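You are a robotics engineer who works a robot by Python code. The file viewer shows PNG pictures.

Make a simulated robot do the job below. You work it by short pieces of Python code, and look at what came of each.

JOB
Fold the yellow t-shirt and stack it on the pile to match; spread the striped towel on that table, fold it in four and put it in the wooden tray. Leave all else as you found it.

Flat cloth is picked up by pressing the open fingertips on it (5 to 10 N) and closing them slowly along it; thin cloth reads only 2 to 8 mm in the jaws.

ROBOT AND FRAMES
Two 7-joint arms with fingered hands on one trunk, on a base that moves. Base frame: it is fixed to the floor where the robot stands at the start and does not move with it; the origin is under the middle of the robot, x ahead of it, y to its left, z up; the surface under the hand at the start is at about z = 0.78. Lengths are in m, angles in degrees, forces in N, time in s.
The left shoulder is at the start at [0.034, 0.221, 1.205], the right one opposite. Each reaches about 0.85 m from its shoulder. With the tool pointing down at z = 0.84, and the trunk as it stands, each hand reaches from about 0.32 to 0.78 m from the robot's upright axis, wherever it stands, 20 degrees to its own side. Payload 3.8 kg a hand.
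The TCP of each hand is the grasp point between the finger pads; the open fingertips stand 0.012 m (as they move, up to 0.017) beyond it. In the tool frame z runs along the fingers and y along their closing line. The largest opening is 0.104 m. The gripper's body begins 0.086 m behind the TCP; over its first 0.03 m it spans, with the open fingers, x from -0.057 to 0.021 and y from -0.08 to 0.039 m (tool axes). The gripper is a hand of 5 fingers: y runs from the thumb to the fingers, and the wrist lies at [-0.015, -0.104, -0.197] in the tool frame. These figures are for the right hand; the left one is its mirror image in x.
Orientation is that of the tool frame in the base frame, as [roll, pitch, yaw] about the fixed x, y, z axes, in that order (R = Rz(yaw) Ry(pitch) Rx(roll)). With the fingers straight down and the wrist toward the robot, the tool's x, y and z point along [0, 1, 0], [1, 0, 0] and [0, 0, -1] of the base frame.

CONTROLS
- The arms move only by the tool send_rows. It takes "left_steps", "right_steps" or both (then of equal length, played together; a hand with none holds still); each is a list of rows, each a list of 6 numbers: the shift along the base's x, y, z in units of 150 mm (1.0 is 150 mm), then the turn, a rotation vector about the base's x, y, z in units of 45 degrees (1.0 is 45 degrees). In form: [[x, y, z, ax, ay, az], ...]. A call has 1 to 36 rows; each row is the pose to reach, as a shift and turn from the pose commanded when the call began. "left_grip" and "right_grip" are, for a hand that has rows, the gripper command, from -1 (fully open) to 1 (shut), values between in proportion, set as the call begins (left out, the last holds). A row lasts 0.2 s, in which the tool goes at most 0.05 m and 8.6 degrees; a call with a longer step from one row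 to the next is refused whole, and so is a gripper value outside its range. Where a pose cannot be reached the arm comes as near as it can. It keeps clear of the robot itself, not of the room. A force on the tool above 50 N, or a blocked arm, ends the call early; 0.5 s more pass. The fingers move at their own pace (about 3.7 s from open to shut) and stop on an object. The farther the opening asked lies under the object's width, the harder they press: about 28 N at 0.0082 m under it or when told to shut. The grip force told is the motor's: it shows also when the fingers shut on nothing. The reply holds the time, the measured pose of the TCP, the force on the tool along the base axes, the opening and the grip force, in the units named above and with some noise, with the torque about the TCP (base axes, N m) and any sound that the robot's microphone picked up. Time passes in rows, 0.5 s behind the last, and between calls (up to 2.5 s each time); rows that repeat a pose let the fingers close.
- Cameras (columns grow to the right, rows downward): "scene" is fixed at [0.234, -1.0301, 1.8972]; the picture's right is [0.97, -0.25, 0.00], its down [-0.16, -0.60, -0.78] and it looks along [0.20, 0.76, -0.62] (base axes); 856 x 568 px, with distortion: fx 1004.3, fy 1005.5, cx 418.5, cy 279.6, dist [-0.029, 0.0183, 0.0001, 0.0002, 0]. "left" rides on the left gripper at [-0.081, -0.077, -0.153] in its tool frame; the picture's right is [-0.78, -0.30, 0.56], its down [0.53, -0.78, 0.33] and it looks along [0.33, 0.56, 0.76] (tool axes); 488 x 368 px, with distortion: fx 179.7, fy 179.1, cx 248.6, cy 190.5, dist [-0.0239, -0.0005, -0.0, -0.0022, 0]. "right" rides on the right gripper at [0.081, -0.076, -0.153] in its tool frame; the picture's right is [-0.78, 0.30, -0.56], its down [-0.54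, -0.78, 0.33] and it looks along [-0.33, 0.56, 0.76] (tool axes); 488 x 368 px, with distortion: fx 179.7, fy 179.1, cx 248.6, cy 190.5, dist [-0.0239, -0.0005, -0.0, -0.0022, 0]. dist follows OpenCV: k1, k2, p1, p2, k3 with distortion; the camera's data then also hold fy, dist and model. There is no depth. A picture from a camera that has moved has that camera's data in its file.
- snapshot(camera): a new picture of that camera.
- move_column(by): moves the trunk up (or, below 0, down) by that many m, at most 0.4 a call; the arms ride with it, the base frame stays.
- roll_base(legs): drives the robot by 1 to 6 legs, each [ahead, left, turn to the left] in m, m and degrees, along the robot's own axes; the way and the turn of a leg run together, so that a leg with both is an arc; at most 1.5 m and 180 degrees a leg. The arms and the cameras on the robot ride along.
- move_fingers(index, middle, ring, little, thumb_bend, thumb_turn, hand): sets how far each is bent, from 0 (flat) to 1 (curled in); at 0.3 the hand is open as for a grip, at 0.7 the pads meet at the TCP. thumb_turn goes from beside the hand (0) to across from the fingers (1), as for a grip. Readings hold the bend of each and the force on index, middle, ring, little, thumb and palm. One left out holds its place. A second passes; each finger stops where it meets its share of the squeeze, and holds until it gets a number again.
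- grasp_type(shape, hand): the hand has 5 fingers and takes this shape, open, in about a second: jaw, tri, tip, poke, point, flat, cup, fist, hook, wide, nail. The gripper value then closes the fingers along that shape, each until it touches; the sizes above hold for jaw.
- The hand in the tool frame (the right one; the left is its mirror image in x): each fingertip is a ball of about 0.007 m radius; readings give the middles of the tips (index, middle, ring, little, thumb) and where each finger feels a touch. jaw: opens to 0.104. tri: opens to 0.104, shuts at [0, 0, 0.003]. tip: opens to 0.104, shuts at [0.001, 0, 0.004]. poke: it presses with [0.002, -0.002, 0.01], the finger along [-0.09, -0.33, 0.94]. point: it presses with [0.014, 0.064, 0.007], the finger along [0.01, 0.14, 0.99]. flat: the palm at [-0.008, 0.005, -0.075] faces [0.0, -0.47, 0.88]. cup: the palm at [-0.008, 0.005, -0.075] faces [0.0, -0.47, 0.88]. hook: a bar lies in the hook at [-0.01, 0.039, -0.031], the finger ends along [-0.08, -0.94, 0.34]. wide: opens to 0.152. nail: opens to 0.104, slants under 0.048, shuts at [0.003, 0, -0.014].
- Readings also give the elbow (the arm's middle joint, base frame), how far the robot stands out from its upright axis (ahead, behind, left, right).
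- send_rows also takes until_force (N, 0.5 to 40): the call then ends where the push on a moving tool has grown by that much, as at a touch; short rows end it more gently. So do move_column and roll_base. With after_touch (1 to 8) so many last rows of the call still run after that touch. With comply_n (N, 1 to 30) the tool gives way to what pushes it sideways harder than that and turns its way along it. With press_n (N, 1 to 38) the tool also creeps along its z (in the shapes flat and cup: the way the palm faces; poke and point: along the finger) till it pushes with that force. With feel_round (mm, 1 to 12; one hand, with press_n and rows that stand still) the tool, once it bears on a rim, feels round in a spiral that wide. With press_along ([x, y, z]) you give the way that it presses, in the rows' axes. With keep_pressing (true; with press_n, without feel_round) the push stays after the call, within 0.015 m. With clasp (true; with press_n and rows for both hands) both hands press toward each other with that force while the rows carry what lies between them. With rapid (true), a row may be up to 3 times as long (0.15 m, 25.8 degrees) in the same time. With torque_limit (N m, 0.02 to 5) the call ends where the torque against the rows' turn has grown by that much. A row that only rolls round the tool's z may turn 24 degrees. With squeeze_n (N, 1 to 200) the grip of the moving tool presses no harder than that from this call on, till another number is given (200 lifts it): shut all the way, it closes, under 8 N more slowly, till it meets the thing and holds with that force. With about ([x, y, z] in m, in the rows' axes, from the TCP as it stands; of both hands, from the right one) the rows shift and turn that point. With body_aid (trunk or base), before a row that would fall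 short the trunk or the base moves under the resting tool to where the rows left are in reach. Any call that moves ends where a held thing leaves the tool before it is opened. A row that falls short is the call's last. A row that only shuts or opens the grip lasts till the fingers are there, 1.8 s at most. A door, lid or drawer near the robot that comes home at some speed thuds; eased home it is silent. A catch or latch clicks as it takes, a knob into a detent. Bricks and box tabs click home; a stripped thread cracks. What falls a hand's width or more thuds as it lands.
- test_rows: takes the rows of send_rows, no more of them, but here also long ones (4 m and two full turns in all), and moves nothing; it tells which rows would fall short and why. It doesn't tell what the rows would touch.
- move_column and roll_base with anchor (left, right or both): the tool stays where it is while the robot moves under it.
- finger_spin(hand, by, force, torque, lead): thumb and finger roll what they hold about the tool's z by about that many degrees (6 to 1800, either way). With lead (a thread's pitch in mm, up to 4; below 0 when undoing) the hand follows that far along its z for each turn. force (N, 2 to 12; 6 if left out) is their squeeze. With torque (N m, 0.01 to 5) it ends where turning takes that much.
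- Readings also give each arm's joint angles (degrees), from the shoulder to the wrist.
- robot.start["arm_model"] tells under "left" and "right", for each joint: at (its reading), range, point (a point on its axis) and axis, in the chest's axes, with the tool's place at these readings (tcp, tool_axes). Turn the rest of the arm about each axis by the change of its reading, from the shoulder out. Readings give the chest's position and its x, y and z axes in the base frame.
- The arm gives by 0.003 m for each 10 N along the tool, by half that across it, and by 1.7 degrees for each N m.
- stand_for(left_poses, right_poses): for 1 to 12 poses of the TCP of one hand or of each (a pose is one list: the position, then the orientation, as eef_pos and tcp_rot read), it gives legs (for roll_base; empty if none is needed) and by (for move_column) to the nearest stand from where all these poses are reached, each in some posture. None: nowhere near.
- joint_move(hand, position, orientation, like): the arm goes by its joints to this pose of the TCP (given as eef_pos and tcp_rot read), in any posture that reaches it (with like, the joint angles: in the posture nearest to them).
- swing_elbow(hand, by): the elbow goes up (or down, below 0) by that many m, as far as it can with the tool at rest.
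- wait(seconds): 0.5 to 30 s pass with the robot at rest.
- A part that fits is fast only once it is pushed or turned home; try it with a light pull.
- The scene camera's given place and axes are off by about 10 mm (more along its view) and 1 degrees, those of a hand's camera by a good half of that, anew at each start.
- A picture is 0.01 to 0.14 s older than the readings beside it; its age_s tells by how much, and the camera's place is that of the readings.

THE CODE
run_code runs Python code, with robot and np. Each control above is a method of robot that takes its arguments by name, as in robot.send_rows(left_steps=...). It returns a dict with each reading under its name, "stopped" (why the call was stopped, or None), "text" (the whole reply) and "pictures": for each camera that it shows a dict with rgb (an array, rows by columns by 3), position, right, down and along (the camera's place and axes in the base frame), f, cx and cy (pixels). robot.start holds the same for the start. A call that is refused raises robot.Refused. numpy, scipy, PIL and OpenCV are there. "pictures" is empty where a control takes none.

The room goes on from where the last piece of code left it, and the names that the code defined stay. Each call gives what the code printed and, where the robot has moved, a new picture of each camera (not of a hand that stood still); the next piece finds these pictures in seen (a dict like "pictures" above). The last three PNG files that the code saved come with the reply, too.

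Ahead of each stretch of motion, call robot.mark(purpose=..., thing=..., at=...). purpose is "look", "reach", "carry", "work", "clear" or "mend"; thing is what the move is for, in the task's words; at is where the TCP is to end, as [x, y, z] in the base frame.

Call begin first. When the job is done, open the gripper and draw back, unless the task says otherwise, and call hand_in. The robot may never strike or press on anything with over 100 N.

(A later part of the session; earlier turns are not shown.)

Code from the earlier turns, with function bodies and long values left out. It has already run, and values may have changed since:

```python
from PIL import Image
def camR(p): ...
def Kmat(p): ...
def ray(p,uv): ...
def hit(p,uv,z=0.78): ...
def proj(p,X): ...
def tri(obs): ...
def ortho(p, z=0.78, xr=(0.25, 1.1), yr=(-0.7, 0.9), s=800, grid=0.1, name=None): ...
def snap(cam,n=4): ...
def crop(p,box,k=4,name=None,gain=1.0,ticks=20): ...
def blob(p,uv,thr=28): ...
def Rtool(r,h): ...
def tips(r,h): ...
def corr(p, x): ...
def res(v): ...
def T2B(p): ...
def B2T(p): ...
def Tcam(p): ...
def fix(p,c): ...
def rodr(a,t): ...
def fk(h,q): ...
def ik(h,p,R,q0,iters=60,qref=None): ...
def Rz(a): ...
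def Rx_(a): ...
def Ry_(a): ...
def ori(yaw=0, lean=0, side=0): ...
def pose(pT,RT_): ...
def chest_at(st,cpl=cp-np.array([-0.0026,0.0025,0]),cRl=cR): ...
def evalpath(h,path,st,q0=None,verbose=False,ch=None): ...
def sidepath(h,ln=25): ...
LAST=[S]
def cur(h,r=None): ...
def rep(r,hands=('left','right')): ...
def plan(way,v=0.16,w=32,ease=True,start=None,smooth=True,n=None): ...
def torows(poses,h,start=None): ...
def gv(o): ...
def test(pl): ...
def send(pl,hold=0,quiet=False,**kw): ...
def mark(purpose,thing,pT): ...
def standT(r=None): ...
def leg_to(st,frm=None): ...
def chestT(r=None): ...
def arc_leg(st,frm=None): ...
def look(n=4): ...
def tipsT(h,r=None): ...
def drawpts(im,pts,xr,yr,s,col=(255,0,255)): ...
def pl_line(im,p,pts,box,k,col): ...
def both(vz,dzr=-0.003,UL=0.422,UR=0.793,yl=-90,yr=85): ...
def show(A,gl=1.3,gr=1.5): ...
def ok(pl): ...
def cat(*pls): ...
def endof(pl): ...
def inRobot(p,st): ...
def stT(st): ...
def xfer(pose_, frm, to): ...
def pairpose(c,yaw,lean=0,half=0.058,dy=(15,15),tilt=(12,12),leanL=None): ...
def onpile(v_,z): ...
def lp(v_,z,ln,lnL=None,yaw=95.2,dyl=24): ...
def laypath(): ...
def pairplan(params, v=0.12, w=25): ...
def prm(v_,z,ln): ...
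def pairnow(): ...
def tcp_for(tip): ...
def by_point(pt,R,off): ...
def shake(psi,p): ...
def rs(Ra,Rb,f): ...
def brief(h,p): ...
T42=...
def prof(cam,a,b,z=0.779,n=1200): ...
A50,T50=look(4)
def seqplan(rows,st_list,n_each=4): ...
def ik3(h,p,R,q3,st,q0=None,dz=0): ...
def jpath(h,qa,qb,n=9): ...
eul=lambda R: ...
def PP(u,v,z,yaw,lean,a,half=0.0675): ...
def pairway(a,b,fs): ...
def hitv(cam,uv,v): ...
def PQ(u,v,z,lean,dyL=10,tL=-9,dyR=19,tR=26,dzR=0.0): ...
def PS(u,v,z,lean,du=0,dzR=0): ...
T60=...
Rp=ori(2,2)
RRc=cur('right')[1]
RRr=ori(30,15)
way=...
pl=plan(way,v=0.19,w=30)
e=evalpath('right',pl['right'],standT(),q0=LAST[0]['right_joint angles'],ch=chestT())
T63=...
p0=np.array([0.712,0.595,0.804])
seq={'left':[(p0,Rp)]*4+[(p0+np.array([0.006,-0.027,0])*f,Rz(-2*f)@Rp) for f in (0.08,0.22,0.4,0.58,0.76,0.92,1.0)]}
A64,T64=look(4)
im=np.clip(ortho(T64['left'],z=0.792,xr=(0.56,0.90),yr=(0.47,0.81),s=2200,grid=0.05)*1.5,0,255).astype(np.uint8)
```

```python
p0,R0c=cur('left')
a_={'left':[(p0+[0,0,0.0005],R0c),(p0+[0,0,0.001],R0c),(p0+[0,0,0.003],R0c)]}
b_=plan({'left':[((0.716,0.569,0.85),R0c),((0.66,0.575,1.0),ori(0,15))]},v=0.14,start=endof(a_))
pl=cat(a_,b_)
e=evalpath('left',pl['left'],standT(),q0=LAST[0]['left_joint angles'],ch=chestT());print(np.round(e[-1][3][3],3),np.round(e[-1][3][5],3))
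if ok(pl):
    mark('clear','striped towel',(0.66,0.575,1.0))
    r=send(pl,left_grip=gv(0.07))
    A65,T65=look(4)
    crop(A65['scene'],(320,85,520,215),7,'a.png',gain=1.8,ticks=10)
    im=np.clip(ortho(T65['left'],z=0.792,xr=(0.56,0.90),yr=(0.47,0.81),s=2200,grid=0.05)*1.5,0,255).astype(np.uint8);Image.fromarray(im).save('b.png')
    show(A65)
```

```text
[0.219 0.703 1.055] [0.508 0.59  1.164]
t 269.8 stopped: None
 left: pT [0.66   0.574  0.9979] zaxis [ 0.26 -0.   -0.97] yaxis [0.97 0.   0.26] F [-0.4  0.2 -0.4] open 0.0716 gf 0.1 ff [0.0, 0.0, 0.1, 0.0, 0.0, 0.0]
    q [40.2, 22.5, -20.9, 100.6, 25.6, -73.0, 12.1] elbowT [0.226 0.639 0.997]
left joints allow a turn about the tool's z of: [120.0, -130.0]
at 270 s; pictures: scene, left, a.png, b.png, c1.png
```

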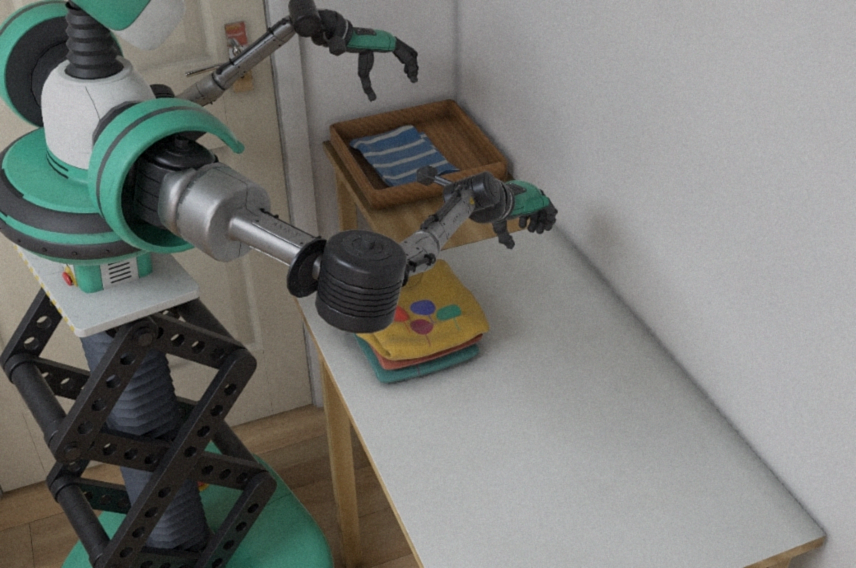

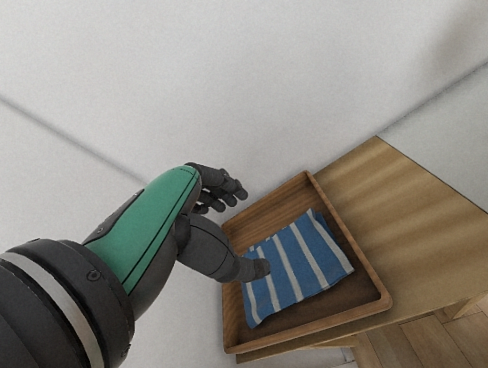

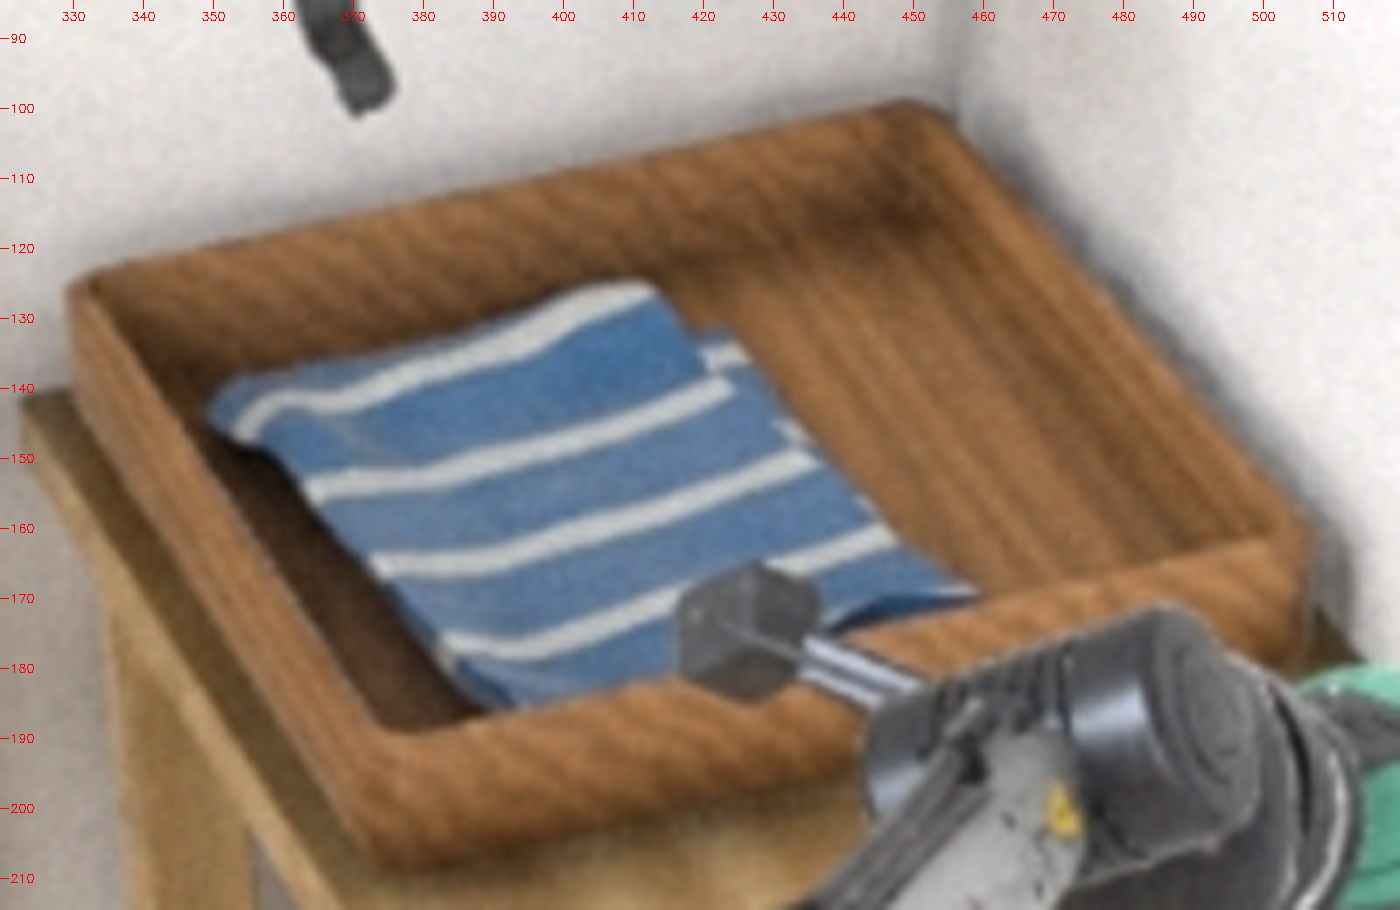

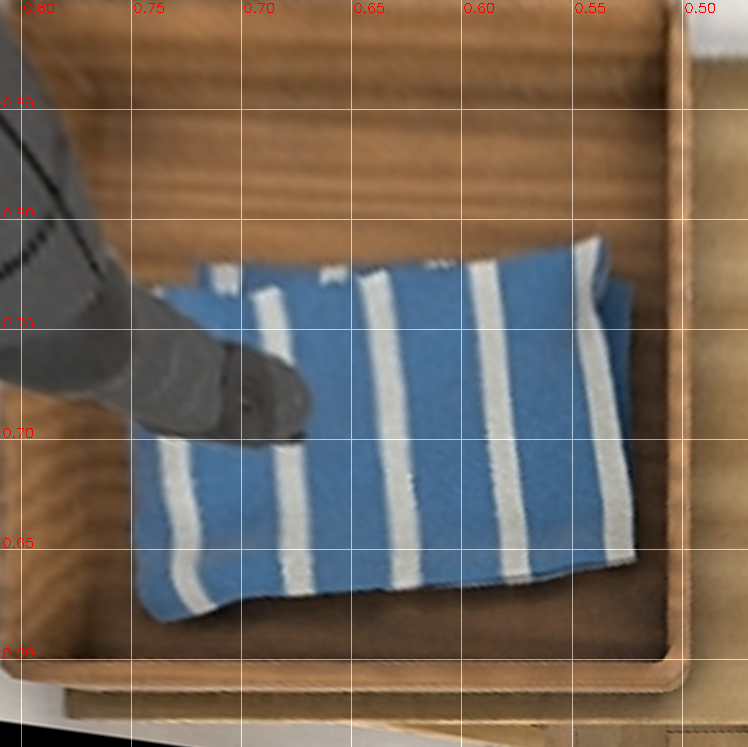

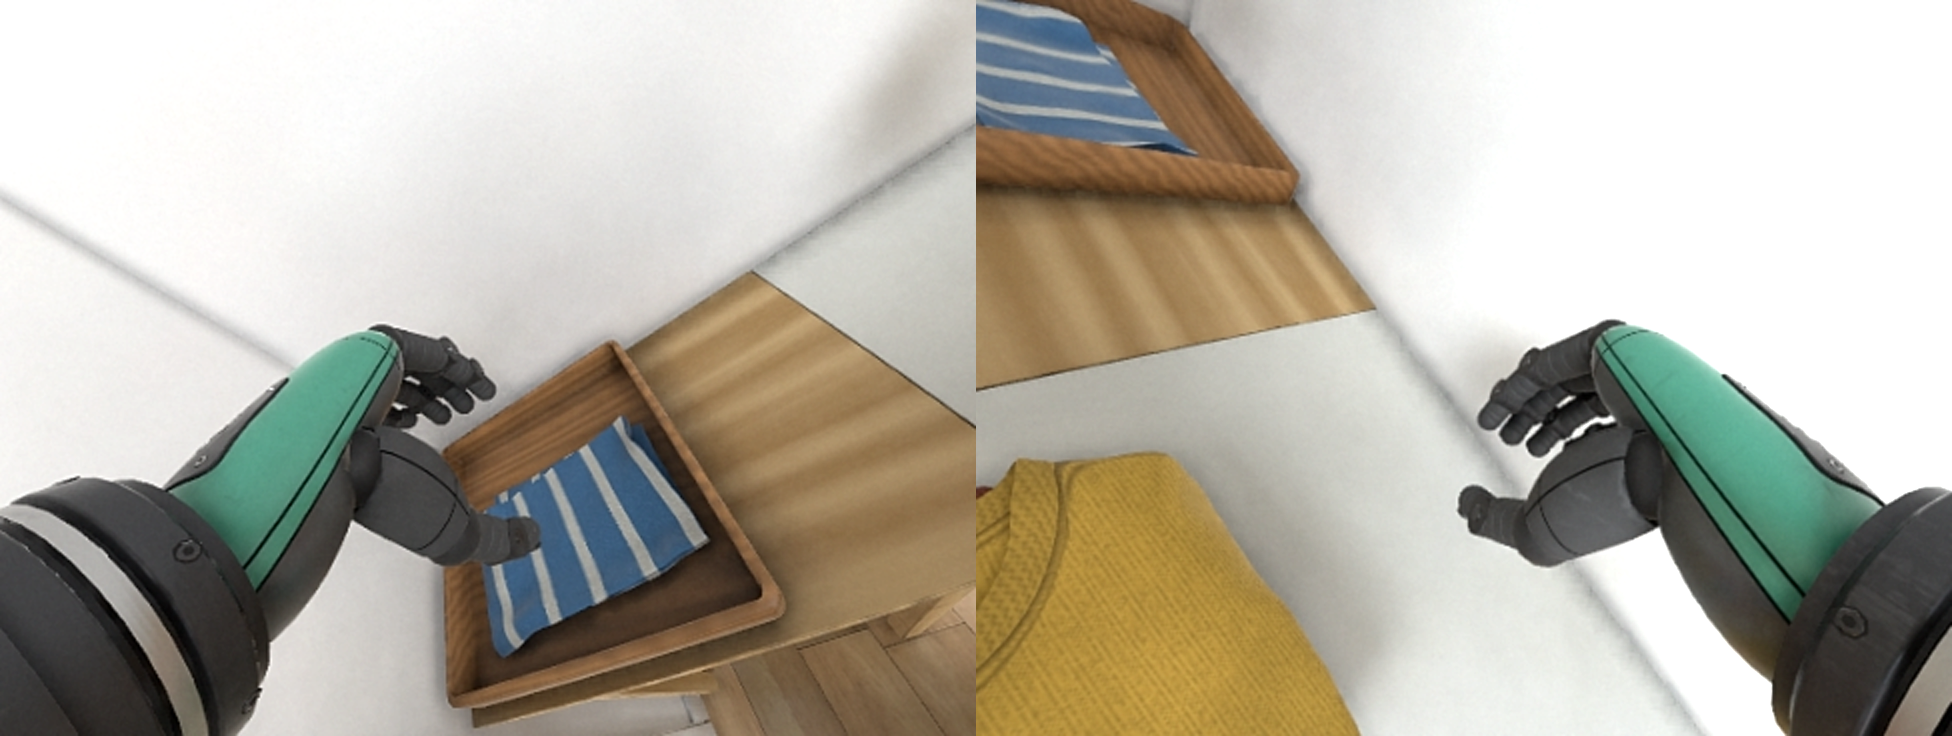

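```python
crop(A65['right'],(0,0,170,110),8,'a.png',gain=1.5,ticks=10)
crop(A65['left'],(225,190,375,340),7,'b.png',gain=1.6,ticks=10)
xr=(0.36,0.70);yr=(-0.02,0.32)
ims=[np.clip(ortho(cam,z=0.84,xr=xr,yr=yr,s=1800,grid=0.05)*1.3,0,255).astype(np.uint8) for cam in (T60['scene'],T42['left'],T50['right'])]
Image.fromarray(np.hstack(ims)).save('c.png')
```

```text
at 270 s; pictures: a.png, b.png, c.png
```

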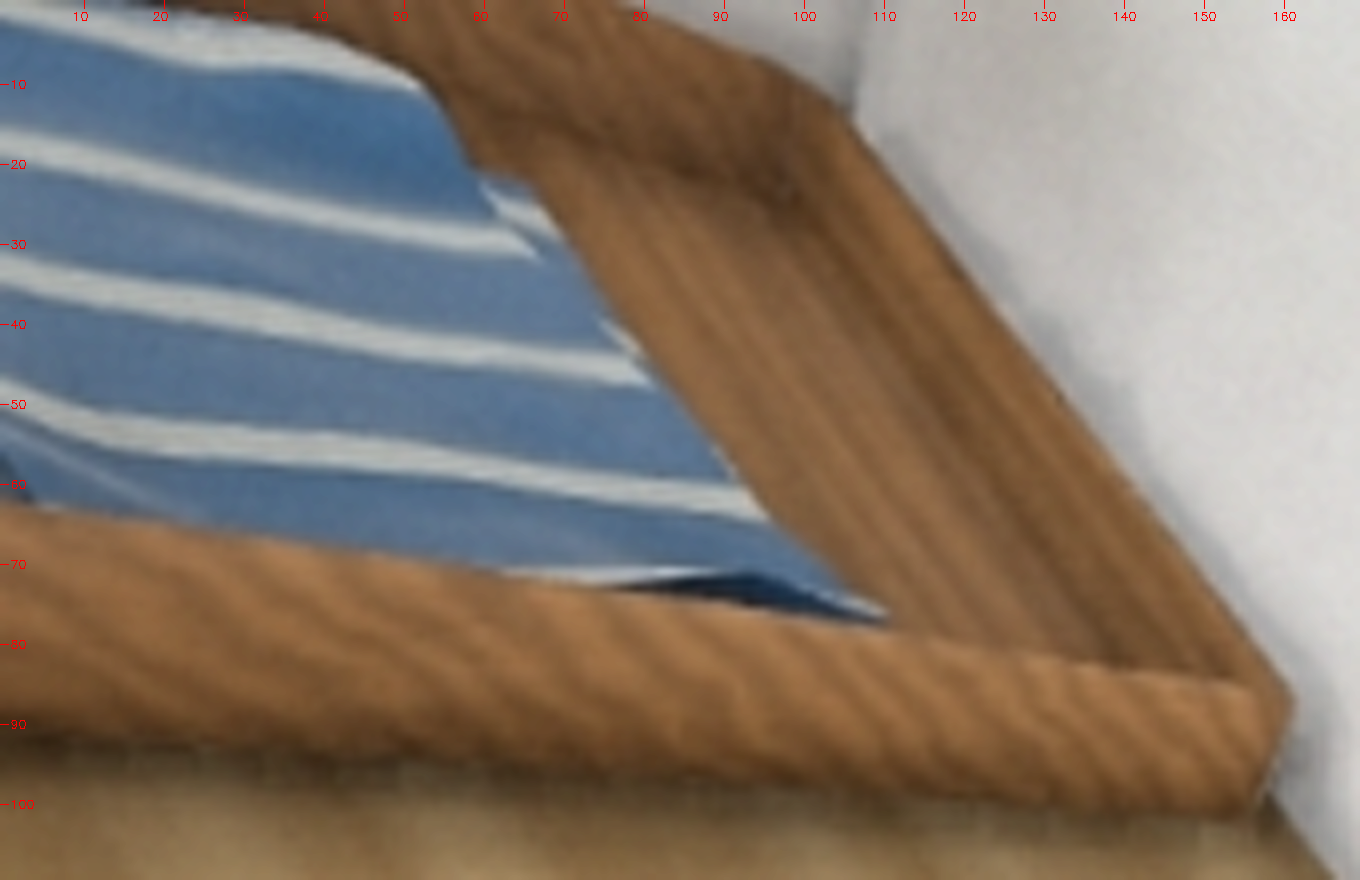

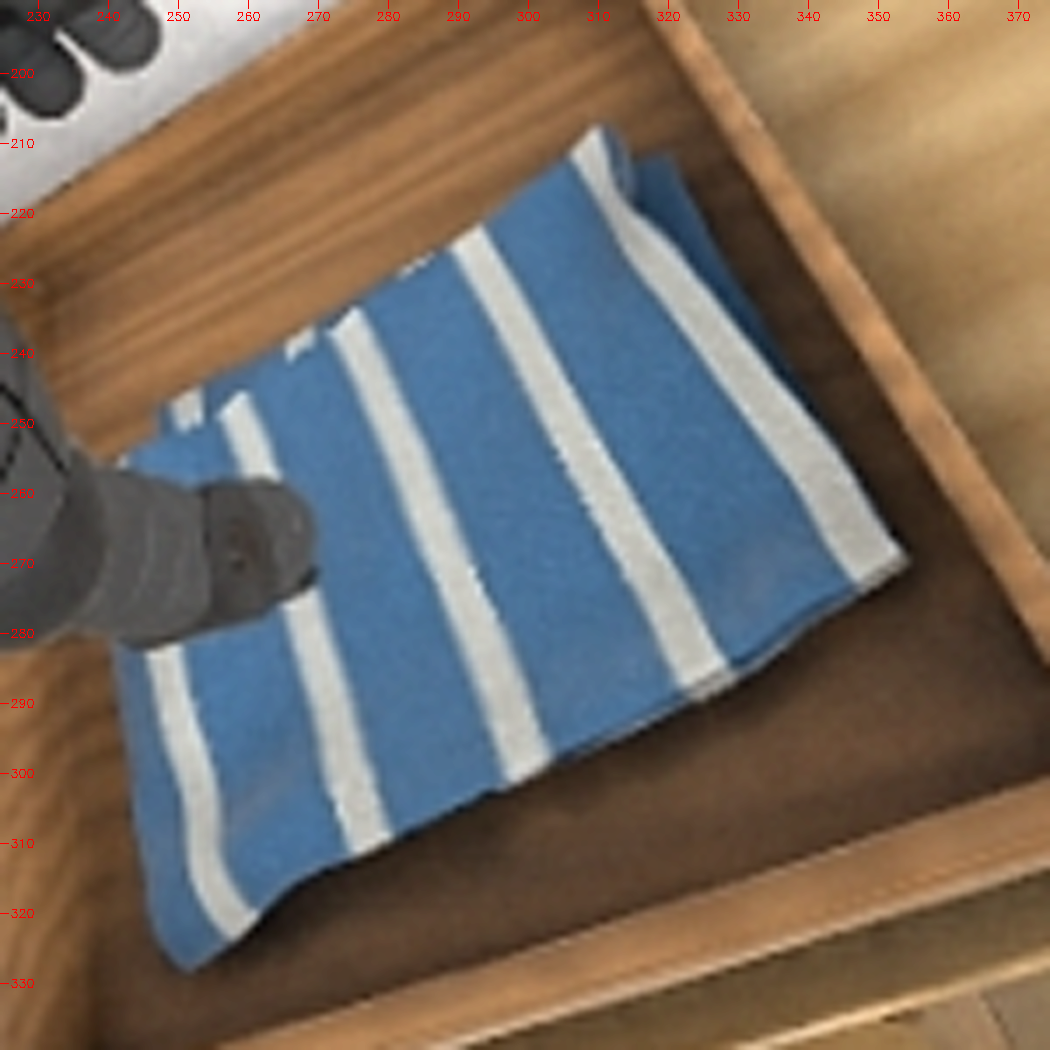

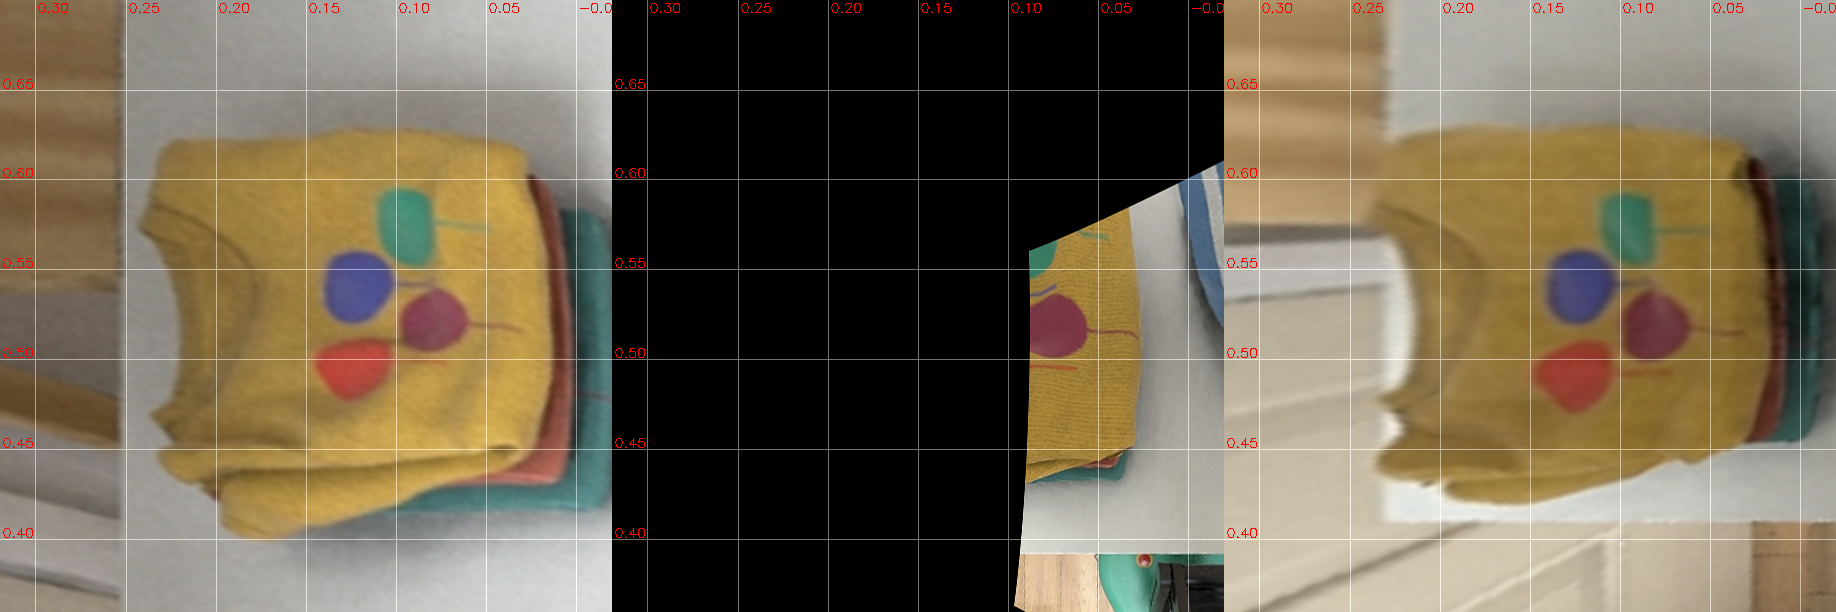

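```python
pl=plan({'left':[((0.615,0.51,1.06),ori(0,18))],'right':[((0.68,0.15,1.05),ori(25,18))]},v=0.07,n=13)
e=evalpath('left',pl['left'],standT(),q0=LAST[0]['left_joint angles'],ch=chestT());print(np.round(e[-1][3][3],3),np.round(e[-1][3][5],3))
if ok(pl) and e[-1][3][3][1]<0.69:
    mark('clear','striped towel',(0.615,0.51,1.06))
    r=send(pl,left_grip=-1,right_grip=-1)
    A66,T66=look(4)
    s0=robot.start['pictures']['scene']['rgb'];s1=A66['scene']['rgb']
    box=(280,70,600,420)
    Image.fromarray(np.hstack([crop({'rgb':s0},box,3,gain=1.3,ticks=0),crop({'rgb':s1},box,3,gain=1.3,ticks=0)])).save('a.png')
```

```text
[0.223 0.721 1.088] [0.455 0.525 1.215]
at 270 s; pictures: scene
```

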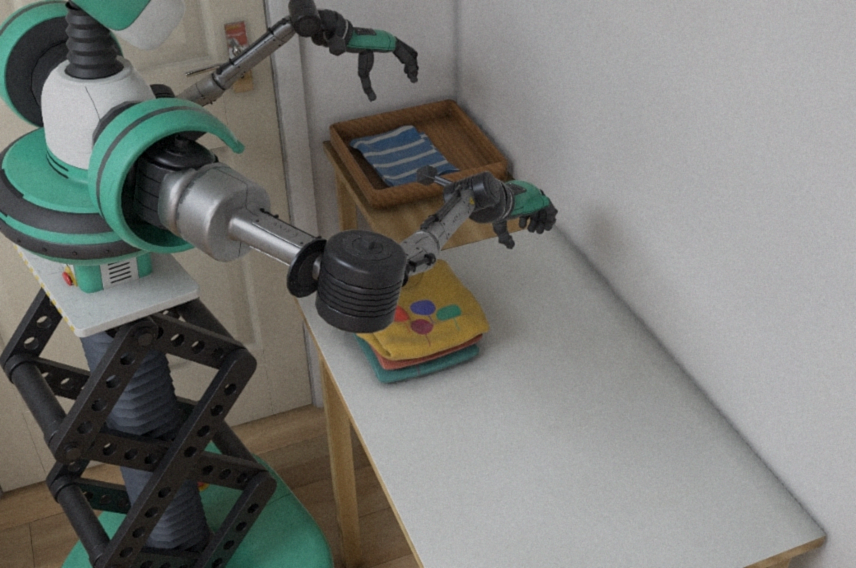

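```python
pl=plan({'left':[((0.645,0.47,1.04),ori(0,18))],'right':[((0.68,0.14,1.05),ori(25,18))]},v=0.07,n=13)
e=evalpath('left',pl['left'],standT(),q0=LAST[0]['left_joint angles'],ch=chestT());print(np.round(e[-1][3][3],3),np.round(e[-1][3][5],3))
if ok(pl) and e[-1][3][3][1]<0.70:
    mark('clear','striped towel',(0.645,0.47,1.04))
    r=send(pl,left_grip=-1,right_grip=-1)
    A66,T66=look(4)
    s0=robot.start['pictures']['scene']['rgb'];s1=A66['scene']['rgb']
    box=(280,70,600,420)
    Image.fromarray(np.hstack([crop({'rgb':s0},box,3,gain=1.3,ticks=0),crop({'rgb':s1},box,3,gain=1.3,ticks=0)])).save('a.png')
```

```text
[0.255 0.687 1.072] [0.485 0.485 1.195]
t 272.9 stopped: None
 left: pT [0.645  0.4701 1.039 ] zaxis [ 0.31 -0.   -0.95] yaxis [ 0.95 -0.    0.31] F [-0.4 -0.  -0.1] open 0.097 gf 0.1 ff [0.1, 0.0, 0.0, 0.1, 0.0, 0.0]
    q [42.6, 14.4, -29.1, 109.2, 14.7, -81.8, 22.3] elbowT [0.251 0.601 0.994]
 right: pT [0.6799 0.1395 1.0498] zaxis [ 0.28  0.13 -0.95] yaxis [0.86 0.4  0.3 ] F [ 0.1 -0.1  0.3] open 0.0976 gf 0.0 ff [0.1, 0.0, 0.0, 0.0, 0.0, 0.0]
    q [84.0, 82.1, -78.3, 122.3, 55.1, -46.3, 43.2] elbowT [ 0.328 -0.192  1.197]
left joints allow a turn about the tool's z of: [200.0, -80.0] |right joints allow a turn about the tool's z of: [130.0, -200.0]
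at 275 s; pictures: scene, right, left, a.png
```

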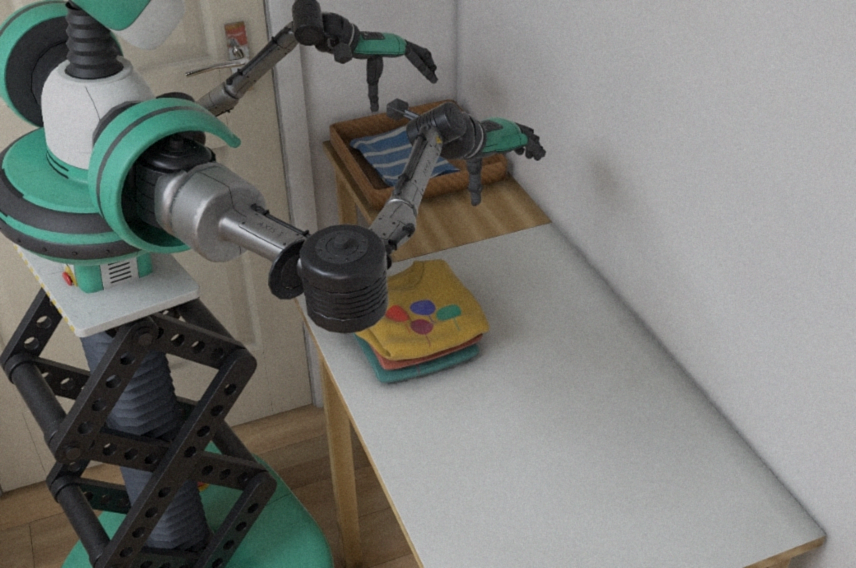

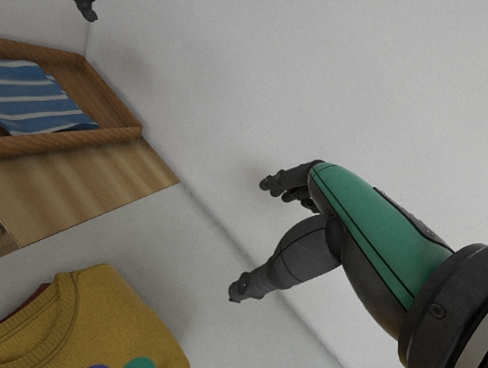

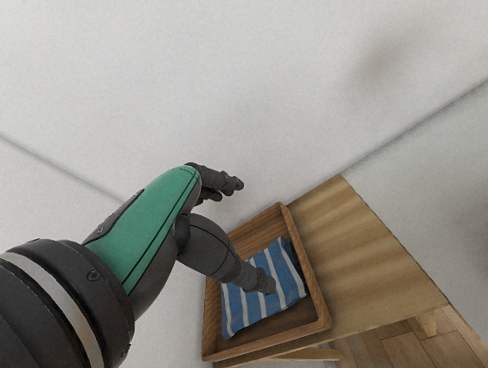

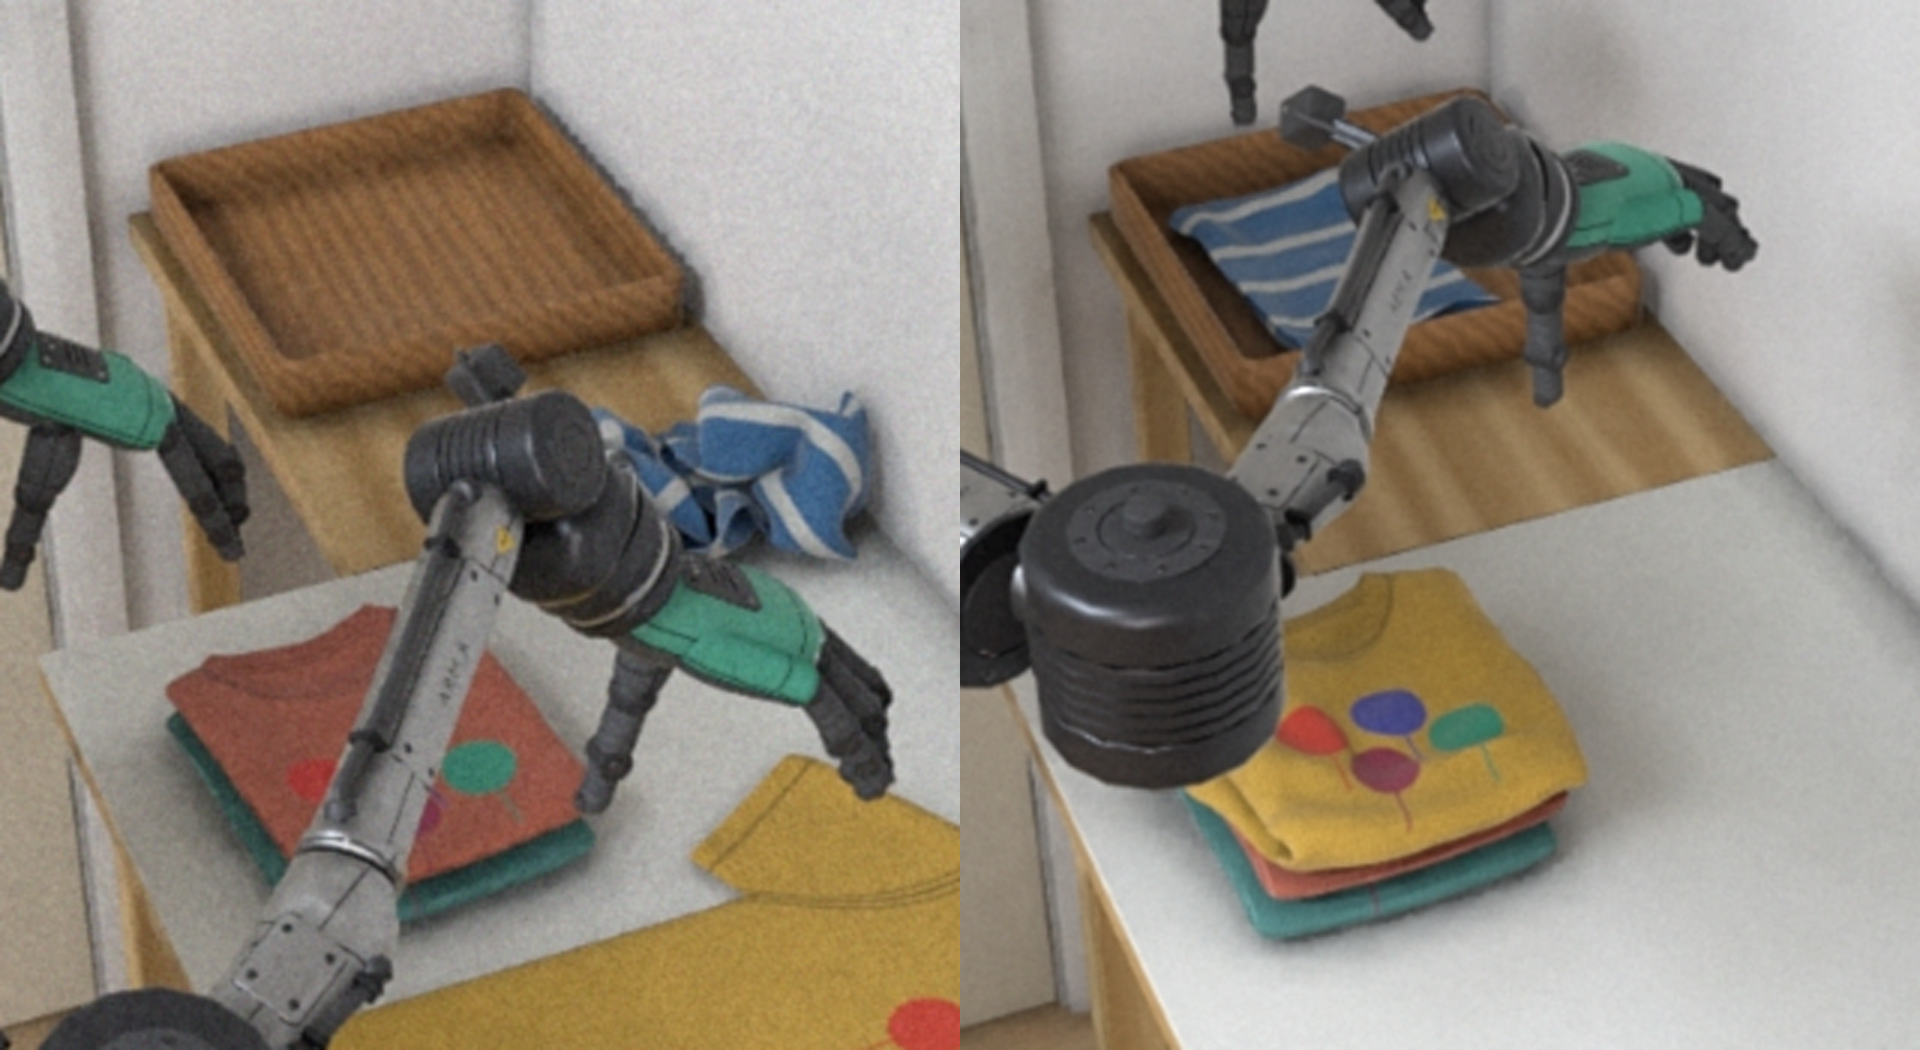

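Request:
hand_in()

```text
Handed in.
```

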